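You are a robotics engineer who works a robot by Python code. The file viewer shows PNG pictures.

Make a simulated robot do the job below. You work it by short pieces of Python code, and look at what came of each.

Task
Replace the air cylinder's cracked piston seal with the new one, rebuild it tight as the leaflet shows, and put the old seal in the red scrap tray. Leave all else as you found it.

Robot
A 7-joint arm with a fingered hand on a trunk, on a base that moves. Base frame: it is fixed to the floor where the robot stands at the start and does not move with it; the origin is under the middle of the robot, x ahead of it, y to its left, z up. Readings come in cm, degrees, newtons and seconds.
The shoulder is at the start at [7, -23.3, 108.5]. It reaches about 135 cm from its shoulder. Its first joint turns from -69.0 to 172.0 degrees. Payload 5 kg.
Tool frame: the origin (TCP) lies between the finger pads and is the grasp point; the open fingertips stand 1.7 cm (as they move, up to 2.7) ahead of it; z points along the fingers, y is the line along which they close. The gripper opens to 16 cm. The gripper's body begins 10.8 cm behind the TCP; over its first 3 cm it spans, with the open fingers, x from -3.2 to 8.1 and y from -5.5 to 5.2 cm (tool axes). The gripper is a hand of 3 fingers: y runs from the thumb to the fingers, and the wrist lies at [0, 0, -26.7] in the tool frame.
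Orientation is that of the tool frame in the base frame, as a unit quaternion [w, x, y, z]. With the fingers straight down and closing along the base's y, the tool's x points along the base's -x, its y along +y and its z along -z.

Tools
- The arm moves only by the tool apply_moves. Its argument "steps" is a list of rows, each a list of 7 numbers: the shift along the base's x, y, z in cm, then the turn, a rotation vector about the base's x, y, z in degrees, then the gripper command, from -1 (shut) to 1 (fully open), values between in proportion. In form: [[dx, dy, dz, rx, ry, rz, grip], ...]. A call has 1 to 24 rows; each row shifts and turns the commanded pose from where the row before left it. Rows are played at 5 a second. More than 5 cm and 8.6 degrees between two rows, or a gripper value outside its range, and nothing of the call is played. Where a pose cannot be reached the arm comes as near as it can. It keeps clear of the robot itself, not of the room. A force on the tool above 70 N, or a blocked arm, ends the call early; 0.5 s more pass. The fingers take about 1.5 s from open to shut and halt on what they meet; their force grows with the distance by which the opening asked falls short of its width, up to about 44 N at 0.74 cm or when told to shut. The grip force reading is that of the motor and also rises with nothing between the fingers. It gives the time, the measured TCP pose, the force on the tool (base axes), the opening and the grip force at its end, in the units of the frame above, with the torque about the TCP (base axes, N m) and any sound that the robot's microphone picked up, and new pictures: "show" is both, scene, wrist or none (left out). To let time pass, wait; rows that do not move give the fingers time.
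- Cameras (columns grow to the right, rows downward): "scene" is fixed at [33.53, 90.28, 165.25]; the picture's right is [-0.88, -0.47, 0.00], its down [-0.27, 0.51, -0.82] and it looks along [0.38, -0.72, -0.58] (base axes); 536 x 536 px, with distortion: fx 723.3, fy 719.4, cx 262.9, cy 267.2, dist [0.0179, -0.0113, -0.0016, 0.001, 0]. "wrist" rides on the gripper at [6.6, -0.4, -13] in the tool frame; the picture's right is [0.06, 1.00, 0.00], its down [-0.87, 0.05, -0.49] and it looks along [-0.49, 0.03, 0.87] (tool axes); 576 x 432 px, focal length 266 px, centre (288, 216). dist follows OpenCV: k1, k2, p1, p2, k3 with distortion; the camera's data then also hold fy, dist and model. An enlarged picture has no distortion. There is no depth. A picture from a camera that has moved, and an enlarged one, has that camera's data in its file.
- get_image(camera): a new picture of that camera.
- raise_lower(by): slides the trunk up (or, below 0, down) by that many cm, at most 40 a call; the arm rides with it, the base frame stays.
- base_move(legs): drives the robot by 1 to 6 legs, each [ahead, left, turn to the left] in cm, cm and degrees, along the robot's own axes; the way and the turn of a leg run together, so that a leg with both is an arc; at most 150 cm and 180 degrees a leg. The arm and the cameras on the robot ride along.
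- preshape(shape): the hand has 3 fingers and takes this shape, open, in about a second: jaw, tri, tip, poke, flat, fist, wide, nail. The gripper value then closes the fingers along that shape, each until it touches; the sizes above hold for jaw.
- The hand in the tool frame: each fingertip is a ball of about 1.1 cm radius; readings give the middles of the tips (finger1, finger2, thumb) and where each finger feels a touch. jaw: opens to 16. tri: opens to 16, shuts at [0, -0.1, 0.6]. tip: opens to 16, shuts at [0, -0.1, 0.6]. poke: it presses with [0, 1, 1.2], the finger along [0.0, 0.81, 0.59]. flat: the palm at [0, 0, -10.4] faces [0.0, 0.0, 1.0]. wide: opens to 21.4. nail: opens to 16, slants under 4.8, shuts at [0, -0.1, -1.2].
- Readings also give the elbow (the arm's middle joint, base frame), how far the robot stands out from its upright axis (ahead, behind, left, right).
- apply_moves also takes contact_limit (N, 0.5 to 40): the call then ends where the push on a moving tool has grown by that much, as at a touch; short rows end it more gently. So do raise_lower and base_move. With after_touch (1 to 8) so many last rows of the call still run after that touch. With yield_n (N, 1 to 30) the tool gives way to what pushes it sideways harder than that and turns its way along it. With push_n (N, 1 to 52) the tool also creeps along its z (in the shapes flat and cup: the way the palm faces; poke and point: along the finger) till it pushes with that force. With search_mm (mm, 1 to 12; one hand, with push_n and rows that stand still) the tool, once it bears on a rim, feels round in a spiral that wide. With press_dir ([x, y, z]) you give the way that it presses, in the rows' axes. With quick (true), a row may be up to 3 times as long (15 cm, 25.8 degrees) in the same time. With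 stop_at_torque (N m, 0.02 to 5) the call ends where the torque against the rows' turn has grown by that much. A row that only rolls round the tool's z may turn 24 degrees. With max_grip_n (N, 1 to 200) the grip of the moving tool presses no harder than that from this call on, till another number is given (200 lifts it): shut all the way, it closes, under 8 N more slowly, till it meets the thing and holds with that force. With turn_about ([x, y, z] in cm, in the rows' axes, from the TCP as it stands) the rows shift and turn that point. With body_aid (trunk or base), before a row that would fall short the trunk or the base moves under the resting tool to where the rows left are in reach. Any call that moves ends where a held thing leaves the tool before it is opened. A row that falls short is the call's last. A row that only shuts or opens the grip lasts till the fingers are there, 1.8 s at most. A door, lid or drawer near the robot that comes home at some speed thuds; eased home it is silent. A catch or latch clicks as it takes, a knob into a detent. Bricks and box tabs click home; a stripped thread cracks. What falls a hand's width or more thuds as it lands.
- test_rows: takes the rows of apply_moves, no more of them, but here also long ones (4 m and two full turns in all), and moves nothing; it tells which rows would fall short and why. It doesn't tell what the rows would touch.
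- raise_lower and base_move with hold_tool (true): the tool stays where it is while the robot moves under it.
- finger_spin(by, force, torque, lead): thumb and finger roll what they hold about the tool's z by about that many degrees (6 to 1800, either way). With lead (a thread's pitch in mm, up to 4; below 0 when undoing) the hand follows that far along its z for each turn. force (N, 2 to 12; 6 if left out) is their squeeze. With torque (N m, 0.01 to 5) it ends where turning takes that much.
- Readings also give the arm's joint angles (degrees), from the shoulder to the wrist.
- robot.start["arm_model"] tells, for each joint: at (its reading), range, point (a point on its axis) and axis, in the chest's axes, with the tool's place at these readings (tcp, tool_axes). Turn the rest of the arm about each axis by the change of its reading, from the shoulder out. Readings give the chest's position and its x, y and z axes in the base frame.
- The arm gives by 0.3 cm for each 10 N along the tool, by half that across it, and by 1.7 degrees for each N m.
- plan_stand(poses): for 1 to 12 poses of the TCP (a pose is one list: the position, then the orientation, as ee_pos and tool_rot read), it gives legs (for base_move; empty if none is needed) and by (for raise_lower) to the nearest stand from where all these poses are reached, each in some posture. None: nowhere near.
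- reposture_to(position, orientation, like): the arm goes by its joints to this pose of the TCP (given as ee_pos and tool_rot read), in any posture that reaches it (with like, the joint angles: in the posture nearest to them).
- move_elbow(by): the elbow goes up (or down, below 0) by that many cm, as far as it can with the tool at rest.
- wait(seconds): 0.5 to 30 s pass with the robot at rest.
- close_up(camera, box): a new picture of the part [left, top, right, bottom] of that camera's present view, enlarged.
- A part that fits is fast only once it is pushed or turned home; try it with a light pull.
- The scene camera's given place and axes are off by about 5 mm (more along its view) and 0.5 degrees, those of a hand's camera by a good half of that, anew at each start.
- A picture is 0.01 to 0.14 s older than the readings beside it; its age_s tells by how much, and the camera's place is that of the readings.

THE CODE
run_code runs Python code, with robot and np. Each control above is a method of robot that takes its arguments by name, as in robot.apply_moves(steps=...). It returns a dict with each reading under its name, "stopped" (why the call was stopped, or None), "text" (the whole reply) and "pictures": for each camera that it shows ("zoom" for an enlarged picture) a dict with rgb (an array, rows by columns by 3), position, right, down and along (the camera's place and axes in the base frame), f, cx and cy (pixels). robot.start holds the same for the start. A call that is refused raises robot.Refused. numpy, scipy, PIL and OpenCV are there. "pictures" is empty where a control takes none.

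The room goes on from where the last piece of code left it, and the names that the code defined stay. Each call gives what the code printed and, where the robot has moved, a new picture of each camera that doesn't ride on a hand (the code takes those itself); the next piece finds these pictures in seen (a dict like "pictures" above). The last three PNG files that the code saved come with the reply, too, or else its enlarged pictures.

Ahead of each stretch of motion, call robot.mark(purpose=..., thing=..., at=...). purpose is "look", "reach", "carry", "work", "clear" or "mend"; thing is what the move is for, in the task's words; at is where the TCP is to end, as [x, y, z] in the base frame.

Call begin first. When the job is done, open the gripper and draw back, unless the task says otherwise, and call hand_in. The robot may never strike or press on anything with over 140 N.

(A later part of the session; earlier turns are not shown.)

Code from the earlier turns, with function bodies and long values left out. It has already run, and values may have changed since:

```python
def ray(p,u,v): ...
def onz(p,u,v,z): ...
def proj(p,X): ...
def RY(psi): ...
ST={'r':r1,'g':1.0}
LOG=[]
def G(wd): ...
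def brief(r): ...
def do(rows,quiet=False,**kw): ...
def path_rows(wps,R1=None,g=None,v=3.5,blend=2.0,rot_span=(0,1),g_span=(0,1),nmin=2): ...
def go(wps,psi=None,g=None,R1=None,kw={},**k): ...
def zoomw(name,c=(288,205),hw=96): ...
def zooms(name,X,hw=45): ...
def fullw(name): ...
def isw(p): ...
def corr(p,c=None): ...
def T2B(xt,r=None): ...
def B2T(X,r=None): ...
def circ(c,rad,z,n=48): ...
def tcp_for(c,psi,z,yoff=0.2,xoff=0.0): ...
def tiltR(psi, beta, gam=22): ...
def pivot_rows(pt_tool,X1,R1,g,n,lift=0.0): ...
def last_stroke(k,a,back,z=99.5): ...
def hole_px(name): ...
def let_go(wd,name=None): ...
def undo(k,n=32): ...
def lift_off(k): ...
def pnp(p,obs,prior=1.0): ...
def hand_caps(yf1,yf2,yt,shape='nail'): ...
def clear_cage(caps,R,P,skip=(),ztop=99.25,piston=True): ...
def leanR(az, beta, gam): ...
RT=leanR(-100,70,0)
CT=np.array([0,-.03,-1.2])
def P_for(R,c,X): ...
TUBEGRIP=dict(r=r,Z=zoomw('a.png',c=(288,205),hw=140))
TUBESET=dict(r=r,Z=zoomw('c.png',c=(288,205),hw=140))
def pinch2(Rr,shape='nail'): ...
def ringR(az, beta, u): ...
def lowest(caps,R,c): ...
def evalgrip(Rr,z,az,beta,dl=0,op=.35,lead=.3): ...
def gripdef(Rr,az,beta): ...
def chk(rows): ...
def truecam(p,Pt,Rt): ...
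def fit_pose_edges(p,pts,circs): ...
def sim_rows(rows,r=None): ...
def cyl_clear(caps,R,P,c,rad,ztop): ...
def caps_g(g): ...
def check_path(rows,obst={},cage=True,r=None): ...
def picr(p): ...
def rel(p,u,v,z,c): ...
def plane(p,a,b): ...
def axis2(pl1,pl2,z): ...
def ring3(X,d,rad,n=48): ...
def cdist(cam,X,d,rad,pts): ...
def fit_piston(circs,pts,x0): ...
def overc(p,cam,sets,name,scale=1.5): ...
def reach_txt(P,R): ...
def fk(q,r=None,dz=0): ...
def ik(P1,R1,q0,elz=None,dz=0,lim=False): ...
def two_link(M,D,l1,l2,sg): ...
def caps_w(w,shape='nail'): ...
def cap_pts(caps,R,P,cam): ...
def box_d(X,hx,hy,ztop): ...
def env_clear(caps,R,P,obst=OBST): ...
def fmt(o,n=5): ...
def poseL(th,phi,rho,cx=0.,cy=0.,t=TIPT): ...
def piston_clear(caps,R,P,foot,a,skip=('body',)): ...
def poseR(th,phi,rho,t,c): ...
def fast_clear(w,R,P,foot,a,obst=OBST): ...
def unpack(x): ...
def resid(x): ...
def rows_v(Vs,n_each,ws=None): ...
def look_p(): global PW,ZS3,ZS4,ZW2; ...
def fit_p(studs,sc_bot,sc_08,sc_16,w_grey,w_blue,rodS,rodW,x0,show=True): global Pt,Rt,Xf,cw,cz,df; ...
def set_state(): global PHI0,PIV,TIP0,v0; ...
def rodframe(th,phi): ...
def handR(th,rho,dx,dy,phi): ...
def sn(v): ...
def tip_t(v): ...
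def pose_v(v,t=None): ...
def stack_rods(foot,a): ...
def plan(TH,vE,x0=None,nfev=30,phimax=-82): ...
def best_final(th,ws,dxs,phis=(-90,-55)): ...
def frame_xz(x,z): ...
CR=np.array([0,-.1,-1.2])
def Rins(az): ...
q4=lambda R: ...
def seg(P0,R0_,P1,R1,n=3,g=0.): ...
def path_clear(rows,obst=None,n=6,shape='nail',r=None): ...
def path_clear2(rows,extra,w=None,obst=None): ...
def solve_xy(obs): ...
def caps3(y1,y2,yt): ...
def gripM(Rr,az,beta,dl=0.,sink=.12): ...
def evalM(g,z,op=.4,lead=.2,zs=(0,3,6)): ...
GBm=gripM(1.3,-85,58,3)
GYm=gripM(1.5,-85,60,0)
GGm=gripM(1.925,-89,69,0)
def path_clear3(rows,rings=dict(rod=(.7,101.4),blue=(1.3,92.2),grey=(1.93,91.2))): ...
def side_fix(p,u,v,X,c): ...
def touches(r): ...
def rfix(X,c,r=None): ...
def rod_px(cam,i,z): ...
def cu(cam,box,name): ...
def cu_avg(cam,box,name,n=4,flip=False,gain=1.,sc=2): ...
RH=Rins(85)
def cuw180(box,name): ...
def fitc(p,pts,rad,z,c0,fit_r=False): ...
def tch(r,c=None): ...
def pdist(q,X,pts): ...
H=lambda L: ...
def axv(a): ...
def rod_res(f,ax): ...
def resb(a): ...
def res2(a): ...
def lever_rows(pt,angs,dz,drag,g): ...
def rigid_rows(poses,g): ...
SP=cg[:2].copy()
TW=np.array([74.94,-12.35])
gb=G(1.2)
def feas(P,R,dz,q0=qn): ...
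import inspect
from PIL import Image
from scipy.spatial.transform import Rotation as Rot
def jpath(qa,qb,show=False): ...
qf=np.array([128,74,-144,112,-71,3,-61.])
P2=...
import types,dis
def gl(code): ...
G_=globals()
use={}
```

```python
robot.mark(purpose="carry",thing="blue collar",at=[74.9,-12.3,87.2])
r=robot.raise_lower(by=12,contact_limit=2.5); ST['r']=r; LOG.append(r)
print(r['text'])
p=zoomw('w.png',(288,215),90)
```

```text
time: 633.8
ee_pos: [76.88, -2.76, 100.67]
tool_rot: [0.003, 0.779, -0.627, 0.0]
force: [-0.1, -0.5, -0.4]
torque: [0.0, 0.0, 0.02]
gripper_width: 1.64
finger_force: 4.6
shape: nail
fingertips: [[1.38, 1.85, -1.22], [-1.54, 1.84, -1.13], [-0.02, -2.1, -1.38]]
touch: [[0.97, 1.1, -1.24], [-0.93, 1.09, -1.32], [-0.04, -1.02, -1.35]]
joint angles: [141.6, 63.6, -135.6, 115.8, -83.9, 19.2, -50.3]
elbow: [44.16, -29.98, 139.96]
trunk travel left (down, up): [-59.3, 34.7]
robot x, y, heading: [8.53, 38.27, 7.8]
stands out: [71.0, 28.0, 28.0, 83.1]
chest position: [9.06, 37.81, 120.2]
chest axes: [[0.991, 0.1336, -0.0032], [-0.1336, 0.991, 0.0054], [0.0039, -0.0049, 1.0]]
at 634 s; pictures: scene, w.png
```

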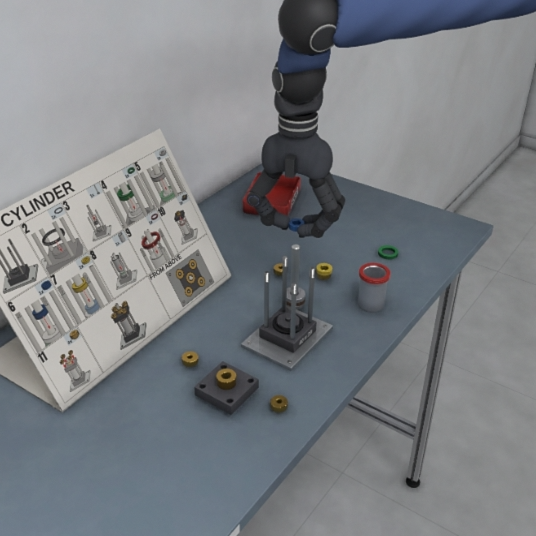

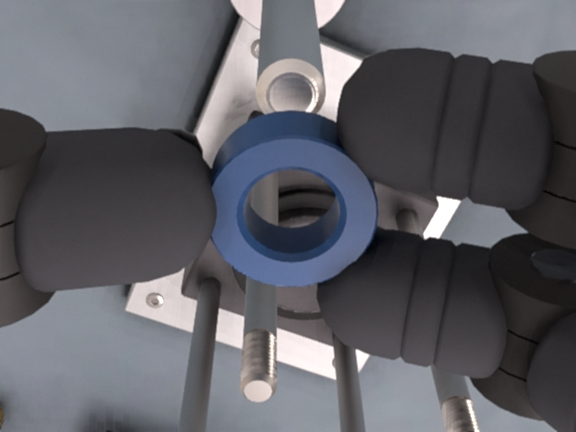

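```python
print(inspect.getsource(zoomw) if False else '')
pz=p; 
if 'r' not in pz: pz['r']=ST['r']
pts=[(210,211),(378,214),(295,283),(293,139),(235,160),(353,162),(237,263),(352,265)]
for zz in (102.2,102.42,102.6):
    try:
        o=fitc(pz,pts,1.3,zz,(76.7,-2.8),True); print(zz,o, )
    except Exception as ex: print('err',ex)
pf=fullw('w.png')
```

```text
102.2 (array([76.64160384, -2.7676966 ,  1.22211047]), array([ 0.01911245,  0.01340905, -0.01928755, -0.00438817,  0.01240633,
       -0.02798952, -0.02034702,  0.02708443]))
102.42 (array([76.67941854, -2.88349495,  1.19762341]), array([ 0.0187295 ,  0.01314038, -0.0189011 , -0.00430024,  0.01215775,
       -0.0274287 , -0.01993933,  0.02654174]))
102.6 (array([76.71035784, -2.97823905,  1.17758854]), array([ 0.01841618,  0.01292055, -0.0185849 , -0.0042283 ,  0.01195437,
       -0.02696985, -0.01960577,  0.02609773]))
at 634 s; pictures: w.png
```

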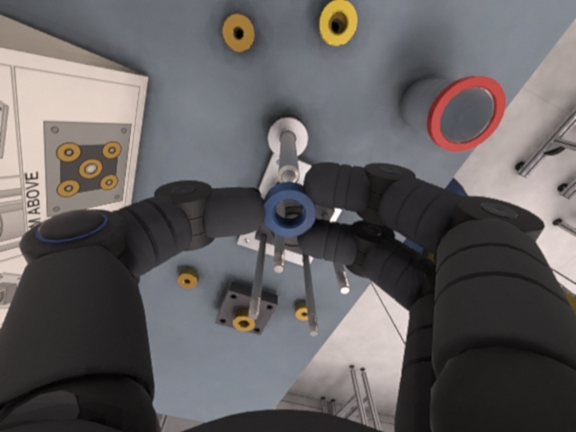

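```python
pf['r']=ST['r']
X=onz(pf,338.5,20,87.23); print('yellow top centre approx',X)
caps=caps_w(3.0,'nail')
for psi in (102,110,118):
    P=tcp_for(TW,psi,87.15); print(psi,np.round(P,2),fmt(env_clear(caps,RY(psi),P)))
psiB=106
Pt_=tcp_for(TW,psiB,89.6)
rows=path_rows([np.array([76.0,-7.0,99.6]),Pt_+[0,0,3.0],Pt_],R1=RY(psiB),g=gb,v=2.4,blend=2.5)
print(len(rows)); print(chk(rows))
```

```text
yellow top centre approx [ 75.6260876  -13.27753112  87.23      ]
102 [ 75.14 -12.31  87.15] ped:f2n=0.52 tube:f2p=1.47 nutD:tK=1.85 table:f1n=2.20 plate:tK=9.53
110 [ 75.13 -12.28  87.15] ped:f2n=0.52 nutD:tm=1.80 tube:f2p=2.16 table:f1n=2.20 plate:tK=8.79
118 [ 75.12 -12.26  87.15] ped:f2n=0.52 nutD:tK=1.86 table:f1n=2.20 tube:f2p=2.99 plate:tK=8.07
9
True
at 634 s; pictures: scene
```

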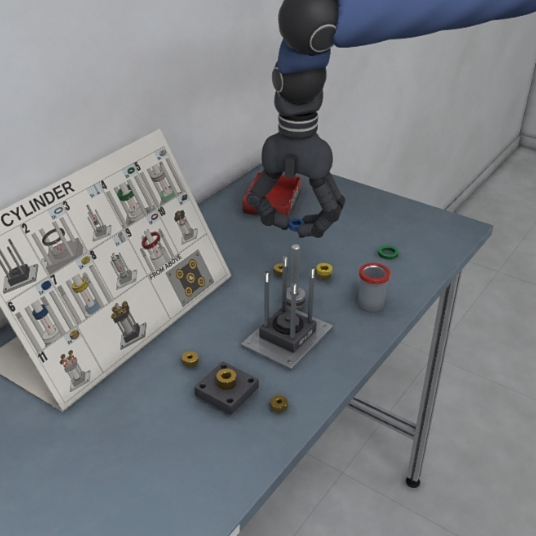

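```python
print('nutD',onz(pf,238.5,31,86.43))
pa=robot.close_up(camera='wrist',box=[215,0,375,120])['pictures']['zoom']; pa['r']=ST['r']
Image.fromarray(pa['rgb']).resize((1152,864),Image.LANCZOS).save('w.png')
qa_=corr(pa)
print('pred yellow',2*np.array(proj(qa_,[TW[0],TW[1],87.23])),'pred nutD',2*np.array(proj(qa_,[82.58,-9.70,86.43])))
ps=zooms('s.png',[76,-10,87],45)
print(TW)
```

```text
nutD [ 83.30356897 -10.40454933  86.43      ]
pred yellow [[891.54294319 201.23080023]] pred nutD [[180.29209933 260.66836217]]
[ 74.94 -12.35]
at 634 s; pictures: w.png, s.png
```

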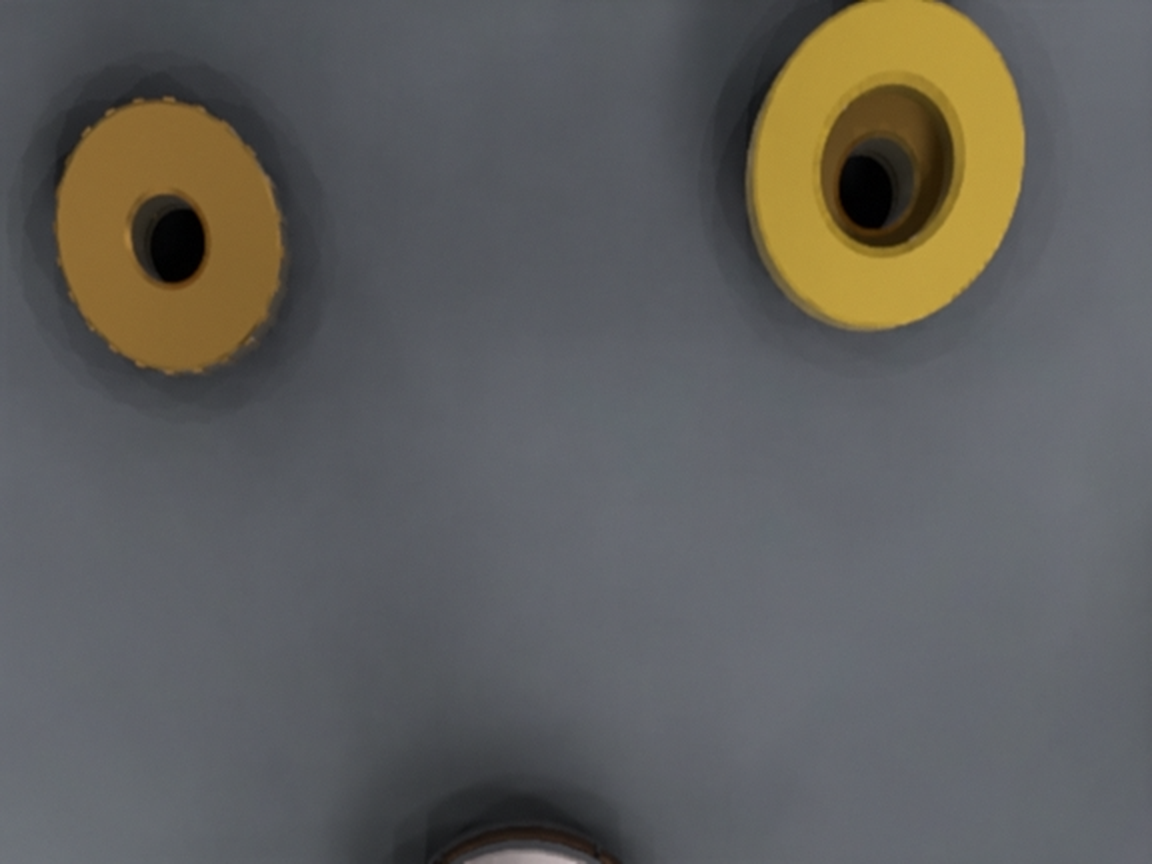

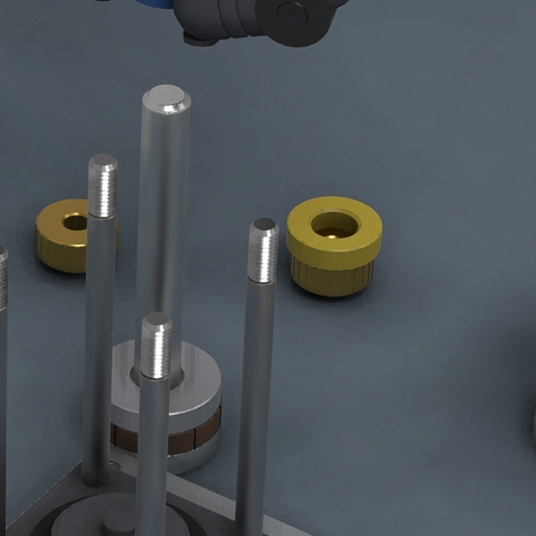

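```python
robot.mark(purpose="carry",thing="blue collar",at=[75.1,-12.3,87.2])
Pt_=tcp_for(TW+np.array([0.03,-0.1]),psiB,88.6)
rows=path_rows([np.array([76.0,-7.0,99.6]),Pt_+[0,0,3.5],Pt_],R1=RY(psiB),g=gb,v=2.2,blend=2.5)
assert chk(rows)
r=do(rows)
pa=robot.close_up(camera='wrist',box=[228,150,348,240])['pictures']['zoom']; pa['r']=ST['r']
Image.fromarray(pa['rgb']).resize((1152,864),Image.LANCZOS).save('w.png')
ps=zooms('s.png',[75,-12,88],35)
```

```text
time=636.2 ee_pos=[75.1, -12.3, 88.48] force=[-0.5, 1.0, -0.8] torque=[-0.03, -0.04, 0.0] gripper_width=1.64 finger_force=4.7 fingertips=[[1.38, 1.85, -1.22], [-1.54, 1.84, -1.13], [-0.02, -2.1, -1.38]] yaw=105.8 tilt= [0.1, 0.2] q= [139.0, 74.0, -143.0, 113.0, -81.0, 8.0, -64.0] STOP= None {'touch': [[1.02, 1.13, -1.2], [-0.84, 1.05, -1.19], [-0.1, -0.96, -1.41]], "joints allow a turn about the tool's z of": [230.0, -100.0]}
at 636 s; pictures: scene, w.png, s.png
```

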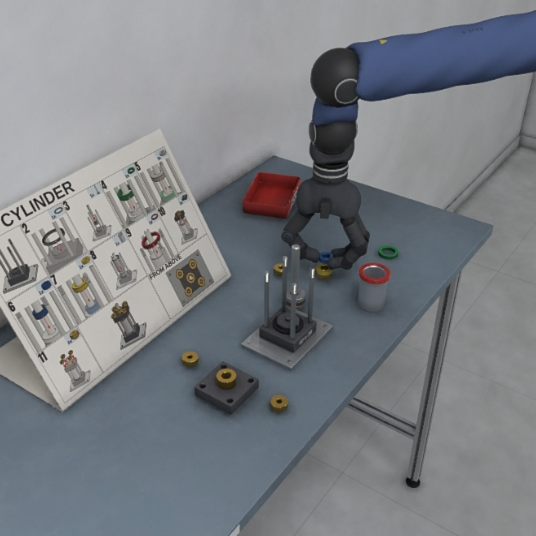

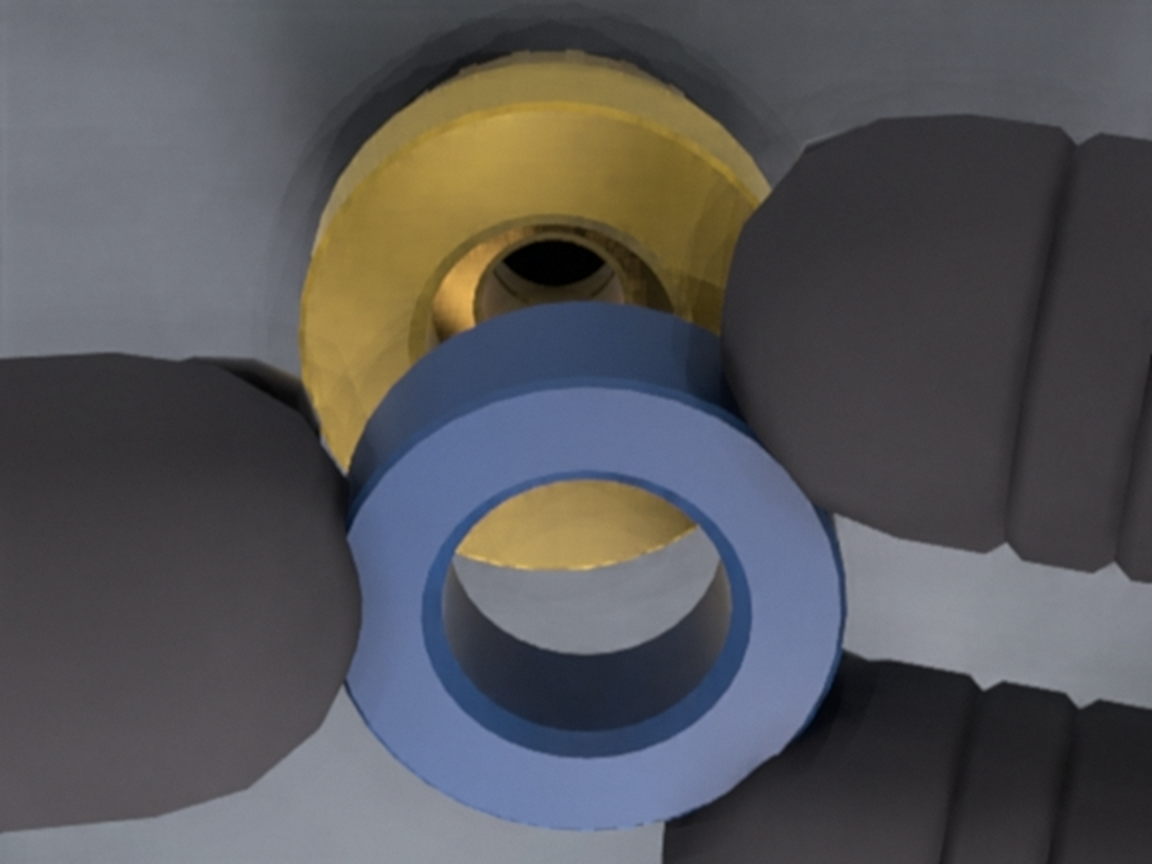

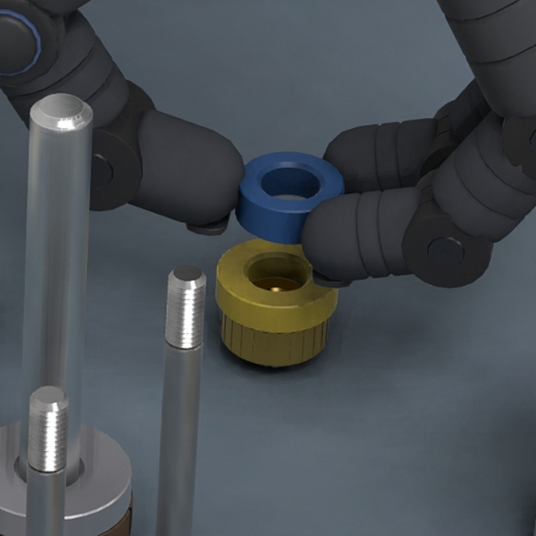

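```python
ye=H([(302,330),(550,100),(545,571),(330,225),(420,138),(680,128),(760,195),(460,558),(690,533),(320,435)])
o=fitc(pa,ye,1.5,87.23,TW,True); print('yellow',np.round(o[0],3),np.round(o[1],2)); cy_=o[0][:2]
bl=H([(846,595),(590,831),(590,379),(347,690),(430,787),(352,520),(440,422),(720,412),(810,715)])
zt=ST['r']['ee_pos'][2]+1.75
for zz in (zt-0.2,zt,zt+0.2):
    o=fitc(pa,bl,1.22,zz,TW,True); print('blue',zz,np.round(o[0],3),np.round(o[1],2), np.round(B2T([*o[0][:2],zz]),2))
```

```text
yellow [ 75.167 -12.626   1.512] [-0.01  0.   -0.01 -0.   -0.01  0.01  0.    0.02 -0.02  0.02]
blue 90.03 [ 74.936 -12.433   1.297] [ 0.    0.    0.01  0.    0.01 -0.01 -0.   -0.   -0.01] [ 0.08  0.19 -1.55]
blue 90.23 [ 74.975 -12.538   1.274] [ 0.    0.    0.01  0.    0.01 -0.01 -0.   -0.   -0.01] [ 0.19  0.18 -1.75]
blue 90.43 [ 75.015 -12.644   1.251] [ 0.    0.    0.01  0.    0.01 -0.01 -0.   -0.   -0.01] [ 0.3   0.17 -1.95]
at 636 s; pictures: none, as the robot has not moved
```

```python
print('scene pred TW',proj(ps if 'position' in ps else ps,[TW[0],TW[1],87.23]), 'new',proj(ps,[75.17,-12.63,87.23]))
robot.mark(purpose="carry",thing="blue collar",at=[75.3,-12.5,86.9])
rows=[[0.14,-0.13,-0.5,0,0,0,gb],[0.10,-0.09,-0.4,0,0,0,gb]]+[[0,0,-0.2,0,0,0,gb]]*4
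r=do(rows,contact_limit=2.0)
pa=robot.close_up(camera='wrist',box=[228,160,348,250])['pictures']['zoom']; pa['r']=ST['r']
Image.fromarray(pa['rgb']).resize((1152,864),Image.LANCZOS).save('w.png')
ps=zooms('s.png',[75,-12,88],35)
```

```text
scene pred TW [[277.44814889 288.74843925]] new [[273.49990609 280.37563349]]
time=638.0 ee_pos=[75.47, -12.56, 87.04] force=[-0.5, 0.3, 0.3] torque=[-0.03, 0.03, -0.03] gripper_width=1.67 finger_force=4.3 fingertips=[[1.38, 1.85, -1.22], [-1.54, 1.84, -1.13], [-0.02, -2.1, -1.38]] yaw=105.8 tilt= [0.1, 0.2] q= [133.0, 76.0, -138.0, 113.0, -81.0, 7.0, -65.0] STOP= stopped in row 6: the force on the tool changed by as much as was asked; the commanded pose now lies on the row's line, as far along as the tool got {'touch': [[0.96, 1.09, -1.14], [-0.93, 1.03, -0.98], [-0.1, -0.99, -1.44]], "joints allow a turn about the tool's z of": [230.0, -100.0], 'stopped in row 6': "the force on the tool changed by as much as was asked; the commanded pose now lies on the row's line, as far along as the tool got"}
at 638 s; pictures: scene, w.png, s.png
```

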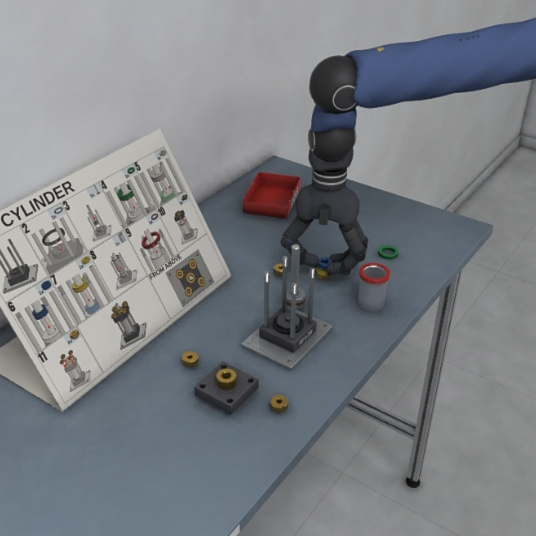

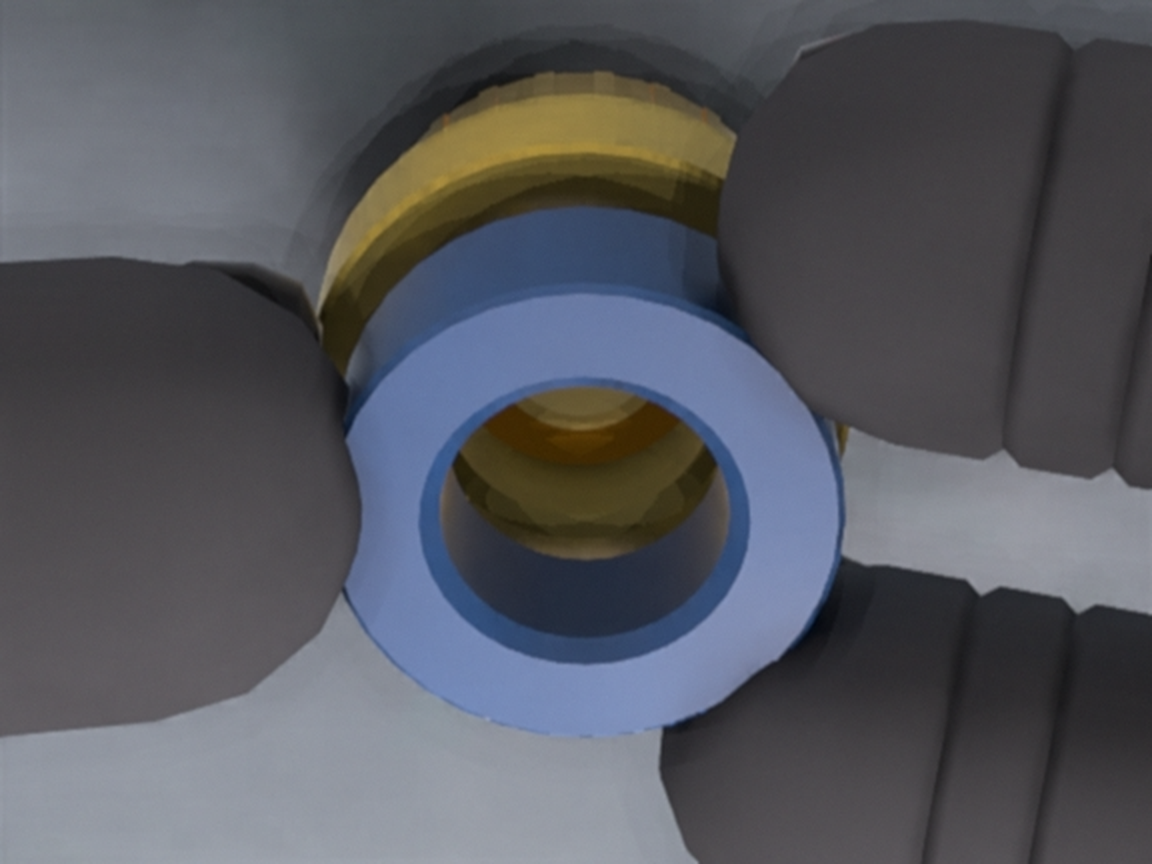

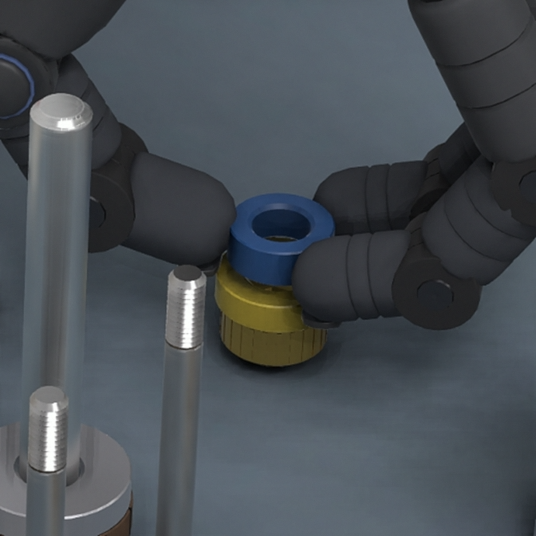

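```python
robot.mark(purpose="clear",thing="blue collar",at=[75.4,-12.5,87.2])
r=do([[0,0,0.08,0,0,0,G(1.9)],[0,0,0.0,0,0,0,G(2.3)],[0,0,0.05,0,0,0,G(2.7)],[0,0,0.05,0,0,0,G(2.7)]])
pa=robot.close_up(camera='wrist',box=[228,160,348,250])['pictures']['zoom']; pa['r']=ST['r']
Image.fromarray(pa['rgb']).resize((1152,864),Image.LANCZOS).save('w.png')
ps=zooms('s.png',[75,-12,88],35)
```

```text
time=639.6 ee_pos=[75.33, -12.57, 87.44] force=[-0.1, 0.2, -0.1] torque=[0.04, 0.01, 0.01] gripper_width=2.67 finger_force=0.1 fingertips=[[1.47, 2.41, -1.22], [-1.57, 2.43, -1.22], [-0.01, -2.64, -1.41]] yaw=105.8 tilt= [0.1, 0.2] q= [133.0, 76.0, -138.0, 113.0, -81.0, 7.0, -65.0] STOP= None {"joints allow a turn about the tool's z of": [230.0, -100.0]}
at 640 s; pictures: scene, w.png, s.png
```

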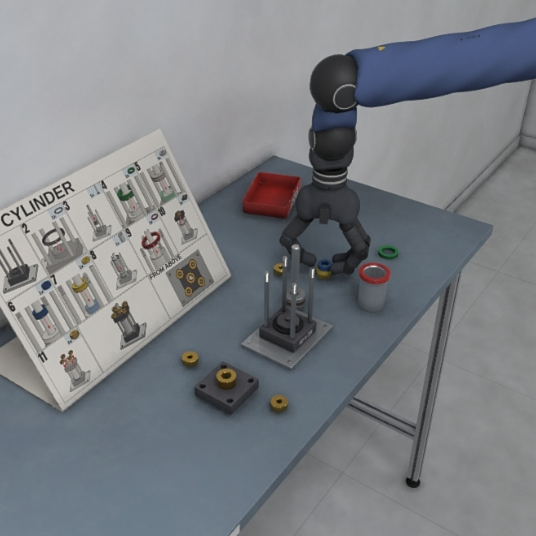

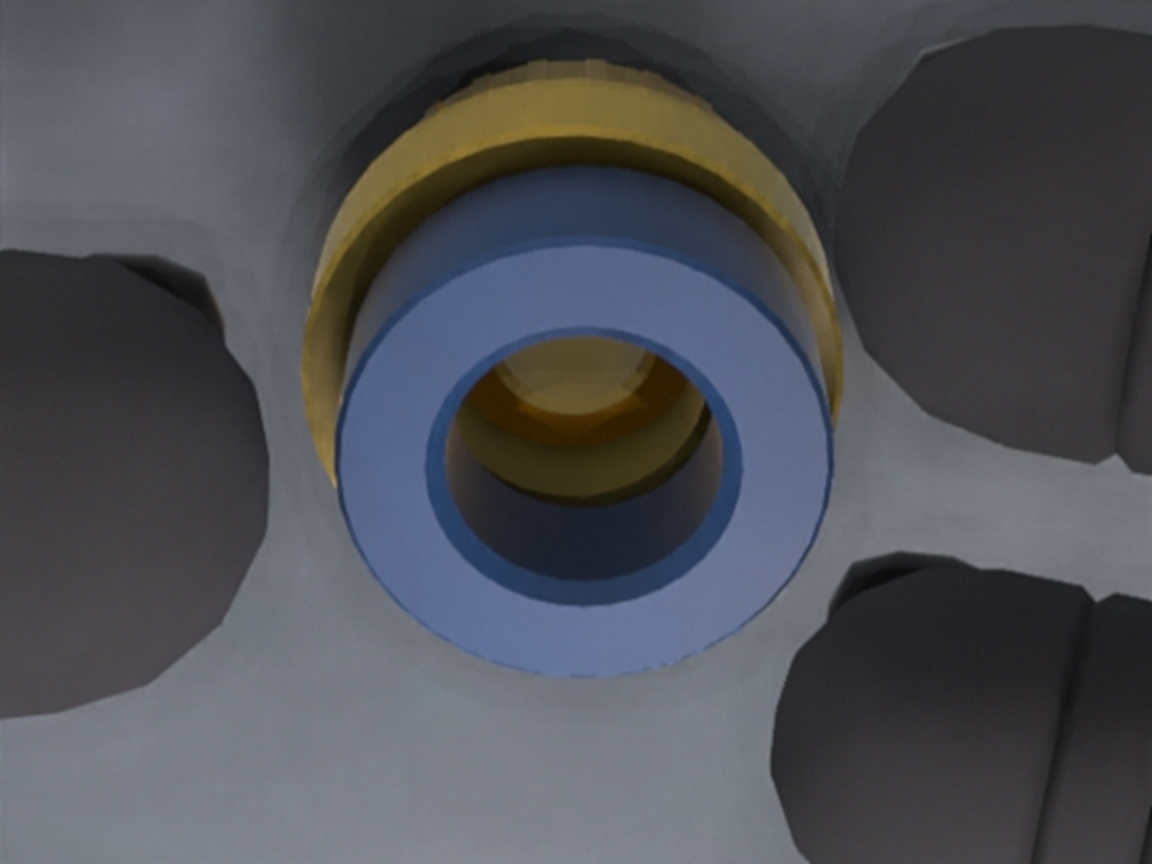

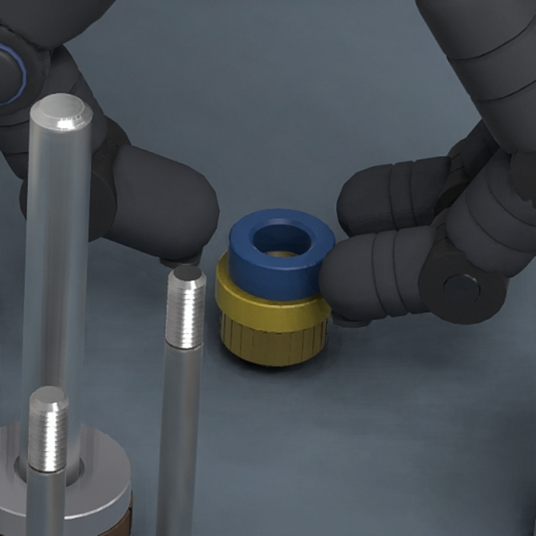

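```python
bl=H([(833,460),(585,678),(585,236),(335,460),(400,605),(765,610),(400,315),(775,320)])
o=fitc(pa,bl,1.3,88.23,TW,True); print('blue',np.round(o[0],3),np.round(o[1],2)); TWb=o[0][:2].copy()
ye=H([(303,370),(843,365),(570,132),(345,245),(800,240),(440,165),(700,160)])
o=fitc(pa,ye,1.5,87.23,TW,True); print('yellow',np.round(o[0],3),np.round(o[1],2)); TWy=o[0][:2].copy()
robot.mark(purpose="reach",thing="grey ring",at=[76.7,-2.9,87.7])
r=robot.raise_lower(by=12); ST['r']=r; LOG.append(r); brief(r)
r=robot.preshape(shape='tip'); ST['r']=r; ST['g']=1.0; LOG.append(r); print(r['text'])
pf=fullw('w.png')
```

```text
blue [ 75.168 -12.662   1.297] [-0.    0.    0.02  0.01 -0.01  0.01 -0.01 -0.01]
yellow [ 75.209 -12.623   1.504] [ 0.   -0.    0.    0.    0.01 -0.   -0.  ]
time=641.7 ee_pos=[75.26, -12.54, 99.16] force=[-0.9, -0.4, 0.6] torque=[0.02, -0.01, 0.0] gripper_width=2.67 finger_force=0.1 fingertips=[[1.47, 2.41, -1.22], [-1.57, 2.43, -1.22], [-0.01, -2.64, -1.41]] yaw=105.8 tilt= [0.1, 0.2] q= [132.0, 76.0, -137.0, 113.0, -81.0, 6.0, -65.0] STOP= None 
time: 642.6
ee_pos: [75.36, -12.55, 99.23]
tool_rot: [-0.002, 0.798, -0.603, 0.0]
force: [0.5, -0.2, 0.5]
torque: [-0.02, -0.02, -0.02]
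gripper_width: 15.84
finger_force: 0.1
shape: tip
fingertips: [[1.51, 8.65, 0.74], [-1.43, 8.55, 0.71], [0.02, -9.09, 0.51]]
joint angles: [132.6, 75.7, -137.1, 112.9, -81.2, 6.4, -64.6]
elbow: [39.63, -35.21, 141.85]
trunk travel left (down, up): [-71.6, 22.4]
robot x, y, heading: [8.53, 38.27, 7.8]
stands out: [70.0, 28.0, 28.0, 87.2]
chest position: [9.01, 37.64, 132.79]
chest axes: [[0.991, 0.1336, -0.0029], [-0.1336, 0.991, 0.0061], [0.0037, -0.0056, 1.0]]
at 643 s; pictures: scene, w.png
```

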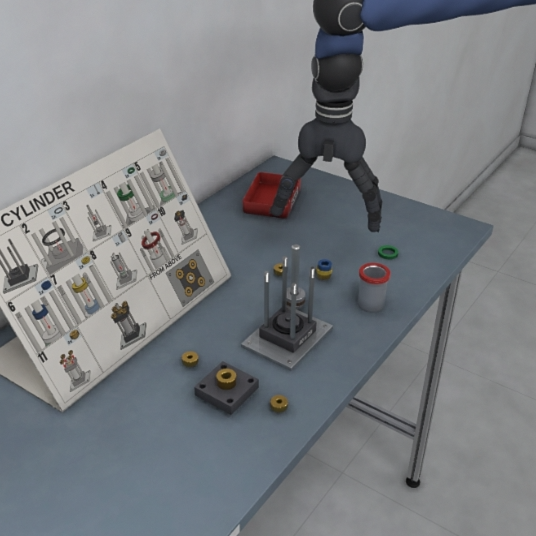

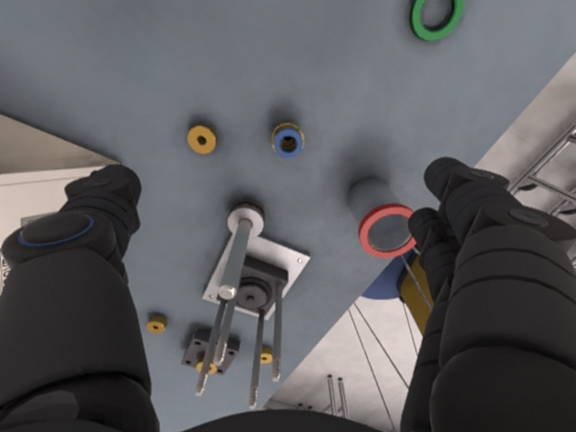

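```python
psiG=100
Ph=tcp_for(np.array([76.6,-3.05]),psiG,89.6)
robot.mark(purpose="reach",thing="grey ring",at=[round(Ph[0],1),round(Ph[1],1),87.8])
rows=path_rows([np.array([76.1,-7.5,97.5]),Ph+[0,0,4.0],Ph],R1=RY(psiG),g=G(5.2),v=2.0,blend=2.0,g_span=(0,0.85))
print(len(rows),np.round(np.array(rows)[:,6]*8+8,1)); assert chk(rows)
r=do(rows,contact_limit=None) if False else do(rows)
pa=robot.close_up(camera='wrist',box=[208,110,368,230])['pictures']['zoom']; pa['r']=ST['r']
Image.fromarray(pa['rgb']).resize((1152,864),Image.LANCZOS).save('w.png')
ps=zooms('s.png',[76.5,-3,88],40)
```

```text
10 [15.3 14.2 12.8 11.3  9.6  8.   6.5  5.2  5.2  5.2]
time=645.1 ee_pos=[76.55, -2.94, 89.7] force=[-0.3, -0.1, 0.4] torque=[0.0, 0.01, -0.01] gripper_width=5.23 finger_force=0.1 fingertips=[[1.47, 3.59, 0.64], [-1.52, 3.63, 0.57], [0.01, -3.98, 0.54]] yaw=100.3 tilt= [-0.1, -0.2] q= [115.0, 67.0, -130.0, 115.0, -71.0, 1.0, -48.0] STOP= None {"joints allow a turn about the tool's z of": [220.0, -120.0]}
at 645 s; pictures: scene, w.png, s.png
```

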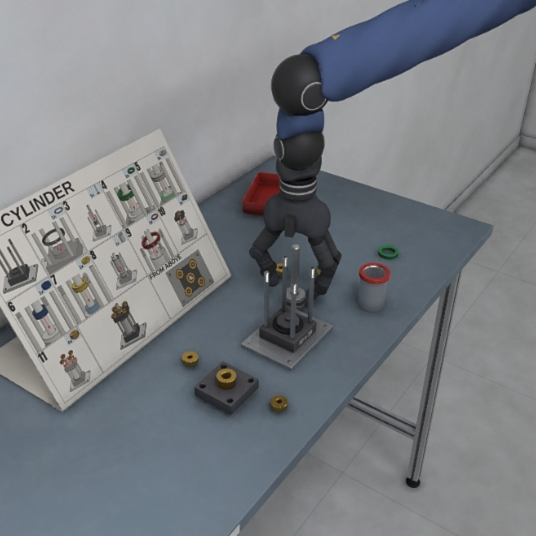

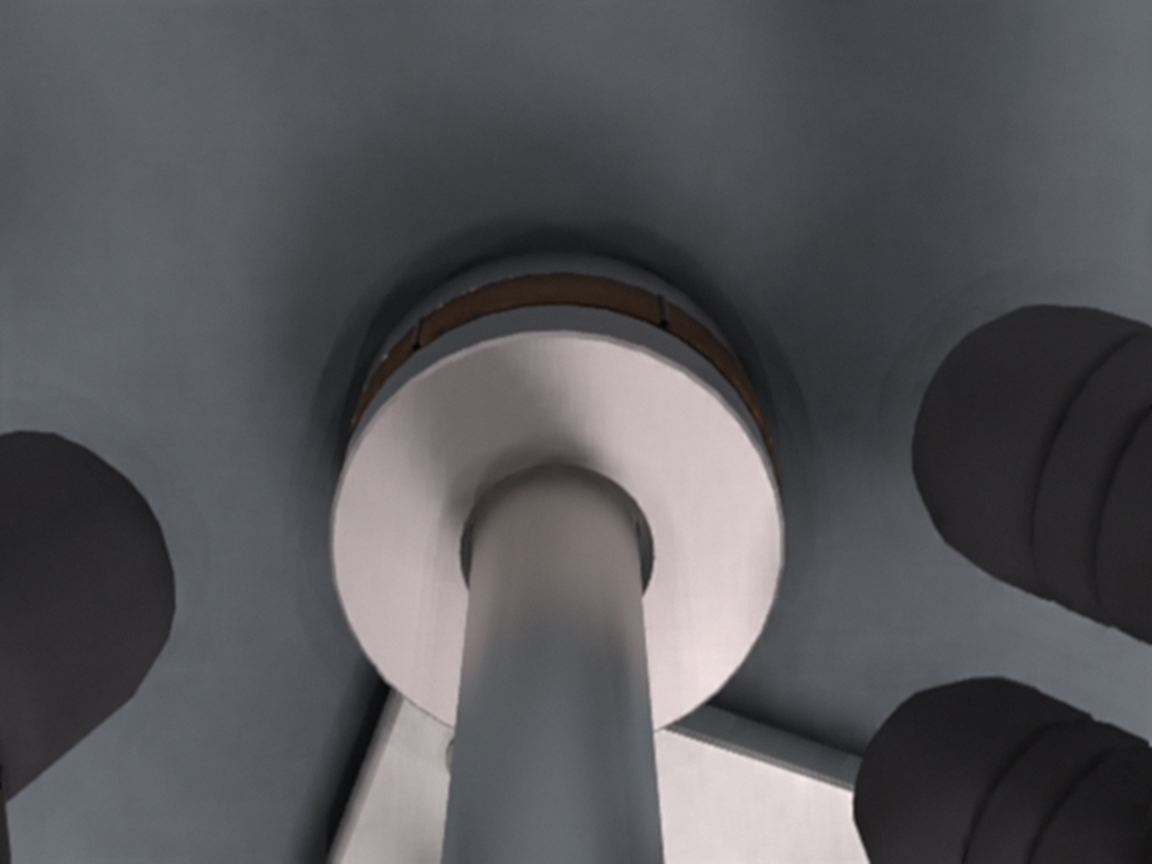

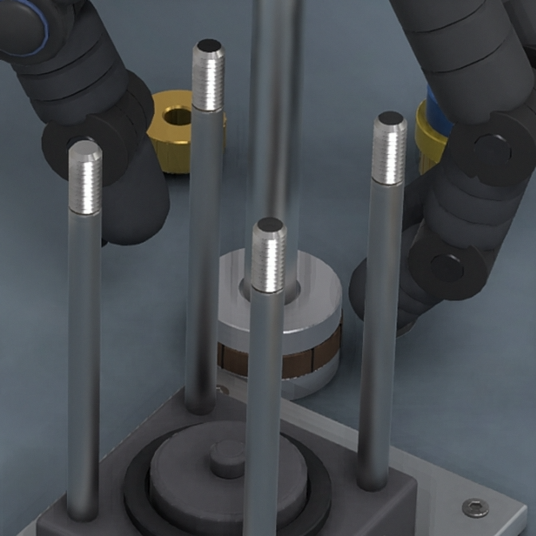

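```python
ge=H([(329,540),(785,540),(558,327),(372,670),(722,692),(400,383),(722,392),(452,728),(662,730),(345,462),(772,475)])
for zz in (87.2,87.43,87.6):
    o=fitc(pa,ge,1.925,zz,SP,True); print('grey',zz,np.round(o[0],3),np.round(o[1],2),np.round(B2T([*o[0][:2],zz]),2))
print(SP)
```

```text
grey 87.2 [76.547 -2.78   1.958] [-0.02 -0.01  0.01  0.02  0.03  0.02  0.01 -0.02  0.   -0.01 -0.02] [-0.17 -0.03  2.5 ]
grey 87.43 [76.57  -2.876  1.929] [-0.01 -0.01  0.01  0.02  0.03  0.02  0.01 -0.02  0.   -0.01 -0.02] [-0.07 -0.04  2.27]
grey 87.6 [76.588 -2.947  1.907] [-0.01 -0.01  0.01  0.02  0.03  0.02  0.01 -0.02  0.   -0.01 -0.02] [ 0.   -0.04  2.1 ]
[76.46827488 -2.93243603]
at 645 s; pictures: none, as the robot has not moved
```

```python
robot.mark(purpose="reach",thing="grey ring",at=[76.6,-2.9,87.9])
gg=G(2.65)
r=do([[0.03,0.03,-0.8,0,0,0,G(4.8)],[0.02,0.03,-0.7,0,0,0,G(4.4)],[0,0,-0.3,0,0,0,G(4.0)],[0,0,0,0,0,0,gg],[0,0,0,0,0,0,gg]],max_grip_n=4.5)
print(r.get('touch'))
pa=robot.close_up(camera='wrist',box=[208,130,368,250])['pictures']['zoom']; pa['r']=ST['r']
Image.fromarray(pa['rgb']).resize((1152,864),Image.LANCZOS).save('w.png')
ps=zooms('s.png',[76.5,-3,88],40)
```

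```text
time=647.2 ee_pos=[76.83, -3.03, 88.08] force=[-0.9, 0.5, -0.6] torque=[0.01, -0.02, -0.02] gripper_width=3.04 finger_force=2.9 fingertips=[[1.51, 2.48, 0.57], [-1.47, 2.81, 0.72], [0.08, -2.61, 0.47]] yaw=100.3 tilt= [0.1, -0.2] q= [112.0, 67.0, -129.0, 114.0, -70.0, -0.0, -49.0] STOP= None {'mean force': [0.55, -0.03, 0.27], 'touch': [[0.86, 1.66, 0.56], [-1.13, 2.08, 0.67], [-0.24, -1.73, 0.44]], "joints allow a turn about the tool's z of": [220.0, -120.0]}
[[0.86, 1.66, 0.56], [-1.13, 2.08, 0.67], [-0.24, -1.73, 0.44]]
at 647 s; pictures: scene, w.png, s.png
```

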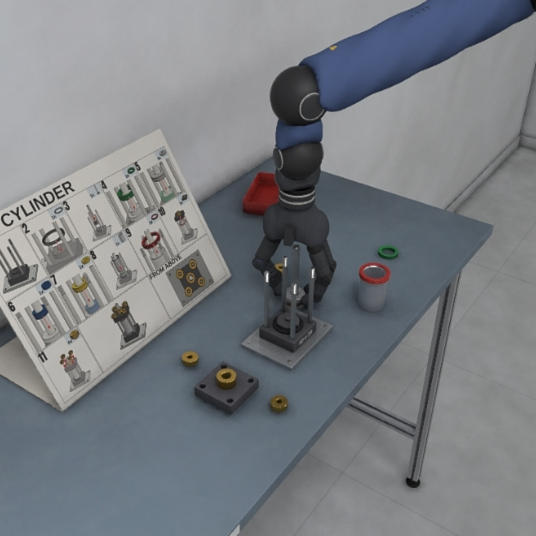

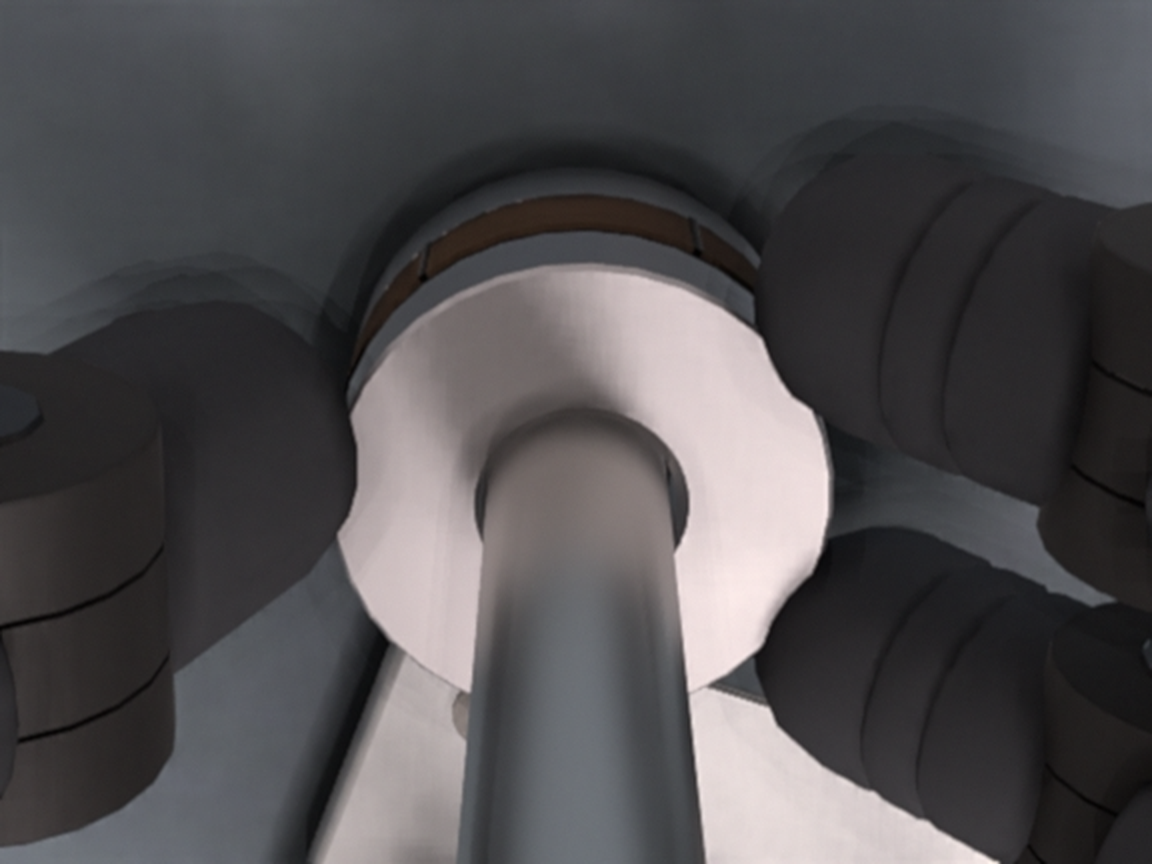

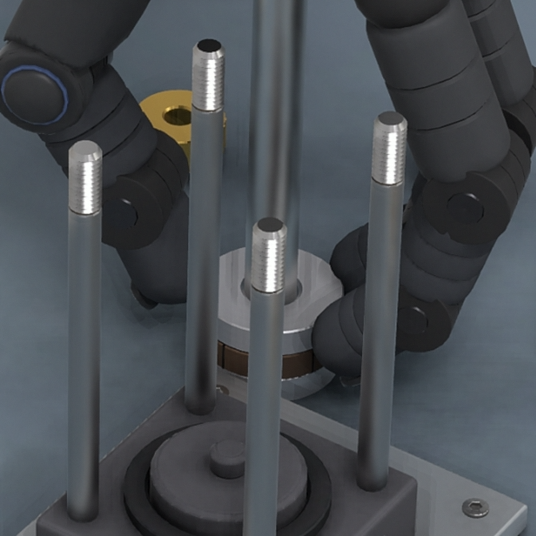

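```python
ge=H([(585,262),(834,478),(400,660),(460,688),(720,682),(400,337),(730,312),(345,560),(460,292),(670,277)])
for zz in (87.43,87.6,87.8):
    o=fitc(pa,ge,1.925,zz,SP,True); print('grey',zz,np.round(o[0],3),np.round(B2T([*o[0][:2],zz]),2))
robot.mark(purpose="carry",thing="grey ring",at=[75.3,-12.6,89.5])
r=do([[0,0,0.2,0,0,0,gg],[0,0,0.3,0,0,0,gg],[0,0,0.5,0,0,0,gg],[0,0,0.6,0,0,0,gg]],contact_limit=3.0)
pa=robot.close_up(camera='wrist',box=[208,130,368,250])['pictures']['zoom']; pa['r']=ST['r']
Image.fromarray(pa['rgb']).resize((1152,864),Image.LANCZOS).save('w.png')
ps=zooms('s.png',[76.5,-3,88],40)
```

```text
grey 87.43 [76.606 -2.872  1.913] [-0.2   0.19  0.65]
grey 87.6 [76.628 -2.952  1.888] [-0.11  0.19  0.48]
grey 87.8 [76.654 -3.046  1.859] [-0.02  0.18  0.28]
time=648.5 ee_pos=[76.84, -2.86, 89.56] force=[-0.9, -0.1, 0.5] torque=[0.04, 0.01, -0.03] gripper_width=3.06 finger_force=3.2 fingertips=[[1.51, 2.48, 0.57], [-1.47, 2.81, 0.72], [-0.06, -2.65, 0.47]] yaw=100.3 tilt= [0.1, -0.2] q= [113.0, 68.0, -128.0, 114.0, -72.0, 0.0, -49.0] STOP= None {'touch': [[0.95, 1.67, 0.64], [-1.1, 2.02, 0.64], [-0.14, -1.66, 0.48]], "joints allow a turn about the tool's z of": [220.0, -120.0]}
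at 649 s; pictures: scene, w.png, s.png
```

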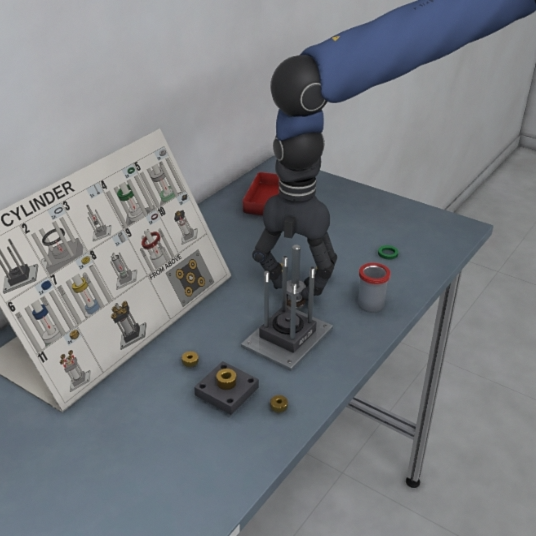

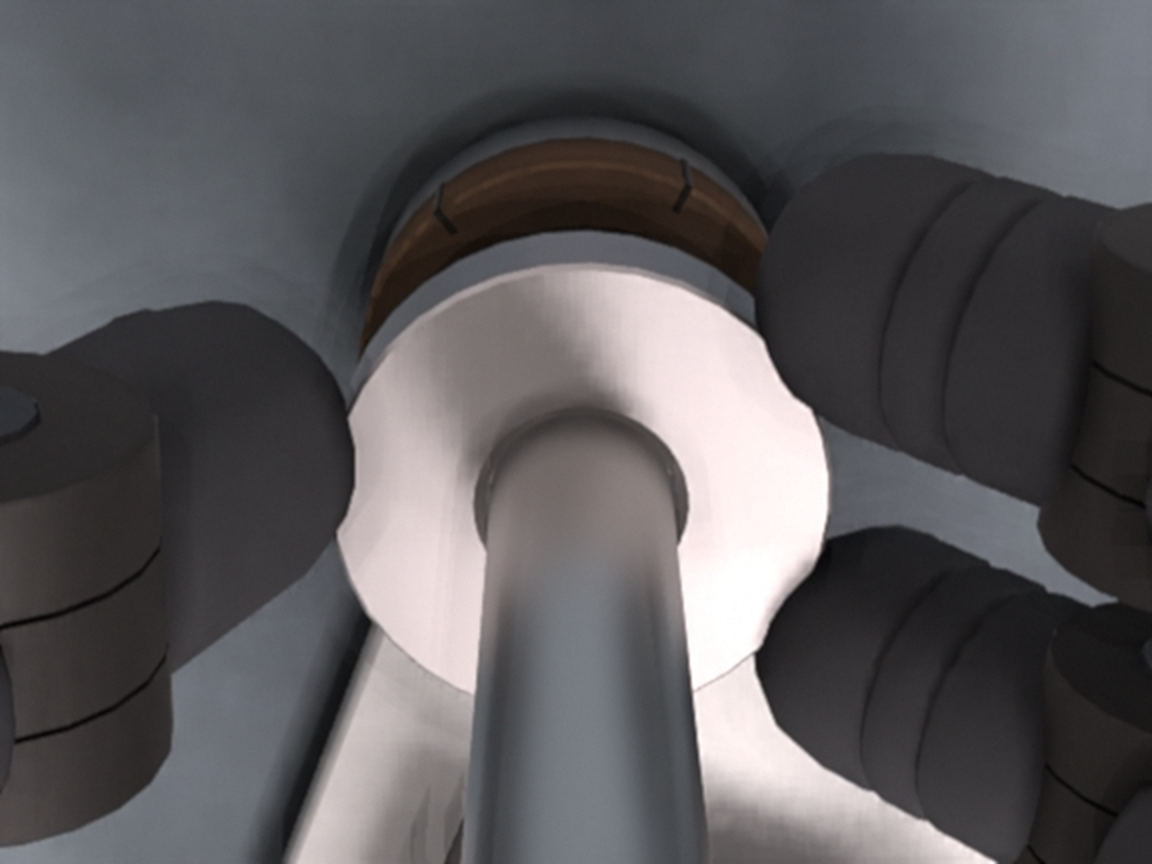

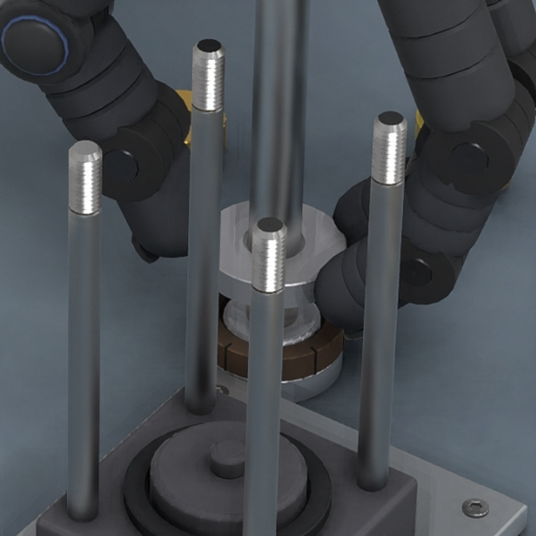

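```python
gg=G(2.3)
robot.mark(purpose="carry",thing="grey ring",at=[75.3,-12.6,89.6])
r=do([[0,0,1.0,0,0,0,gg]]+[[0,0,1.95,0,0,0,gg]]*5,contact_limit=2.5,max_grip_n=4.5)
pa=robot.close_up(camera='wrist',box=[208,130,368,250])['pictures']['zoom']; pa['r']=ST['r']
Image.fromarray(pa['rgb']).resize((1152,864),Image.LANCZOS).save('w.png')
```

```text
time=653.3 ee_pos=[76.88, -2.86, 100.15] force=[0.3, 0.2, -0.2] torque=[0.03, 0.01, 0.02] gripper_width=3.06 finger_force=3.3 fingertips=[[1.51, 2.48, 0.57], [-1.47, 2.81, 0.72], [-0.06, -2.65, 0.47]] yaw=100.3 tilt= [0.1, -0.2] q= [120.0, 69.0, -123.0, 116.0, -82.0, 7.0, -48.0] STOP= None {'touch': [[0.89, 1.72, 0.52], [-1.02, 1.97, 0.61], [-0.14, -1.73, 0.44]], "joints allow a turn about the tool's z of": [220.0, -120.0]}
at 653 s; pictures: scene, w.png
```

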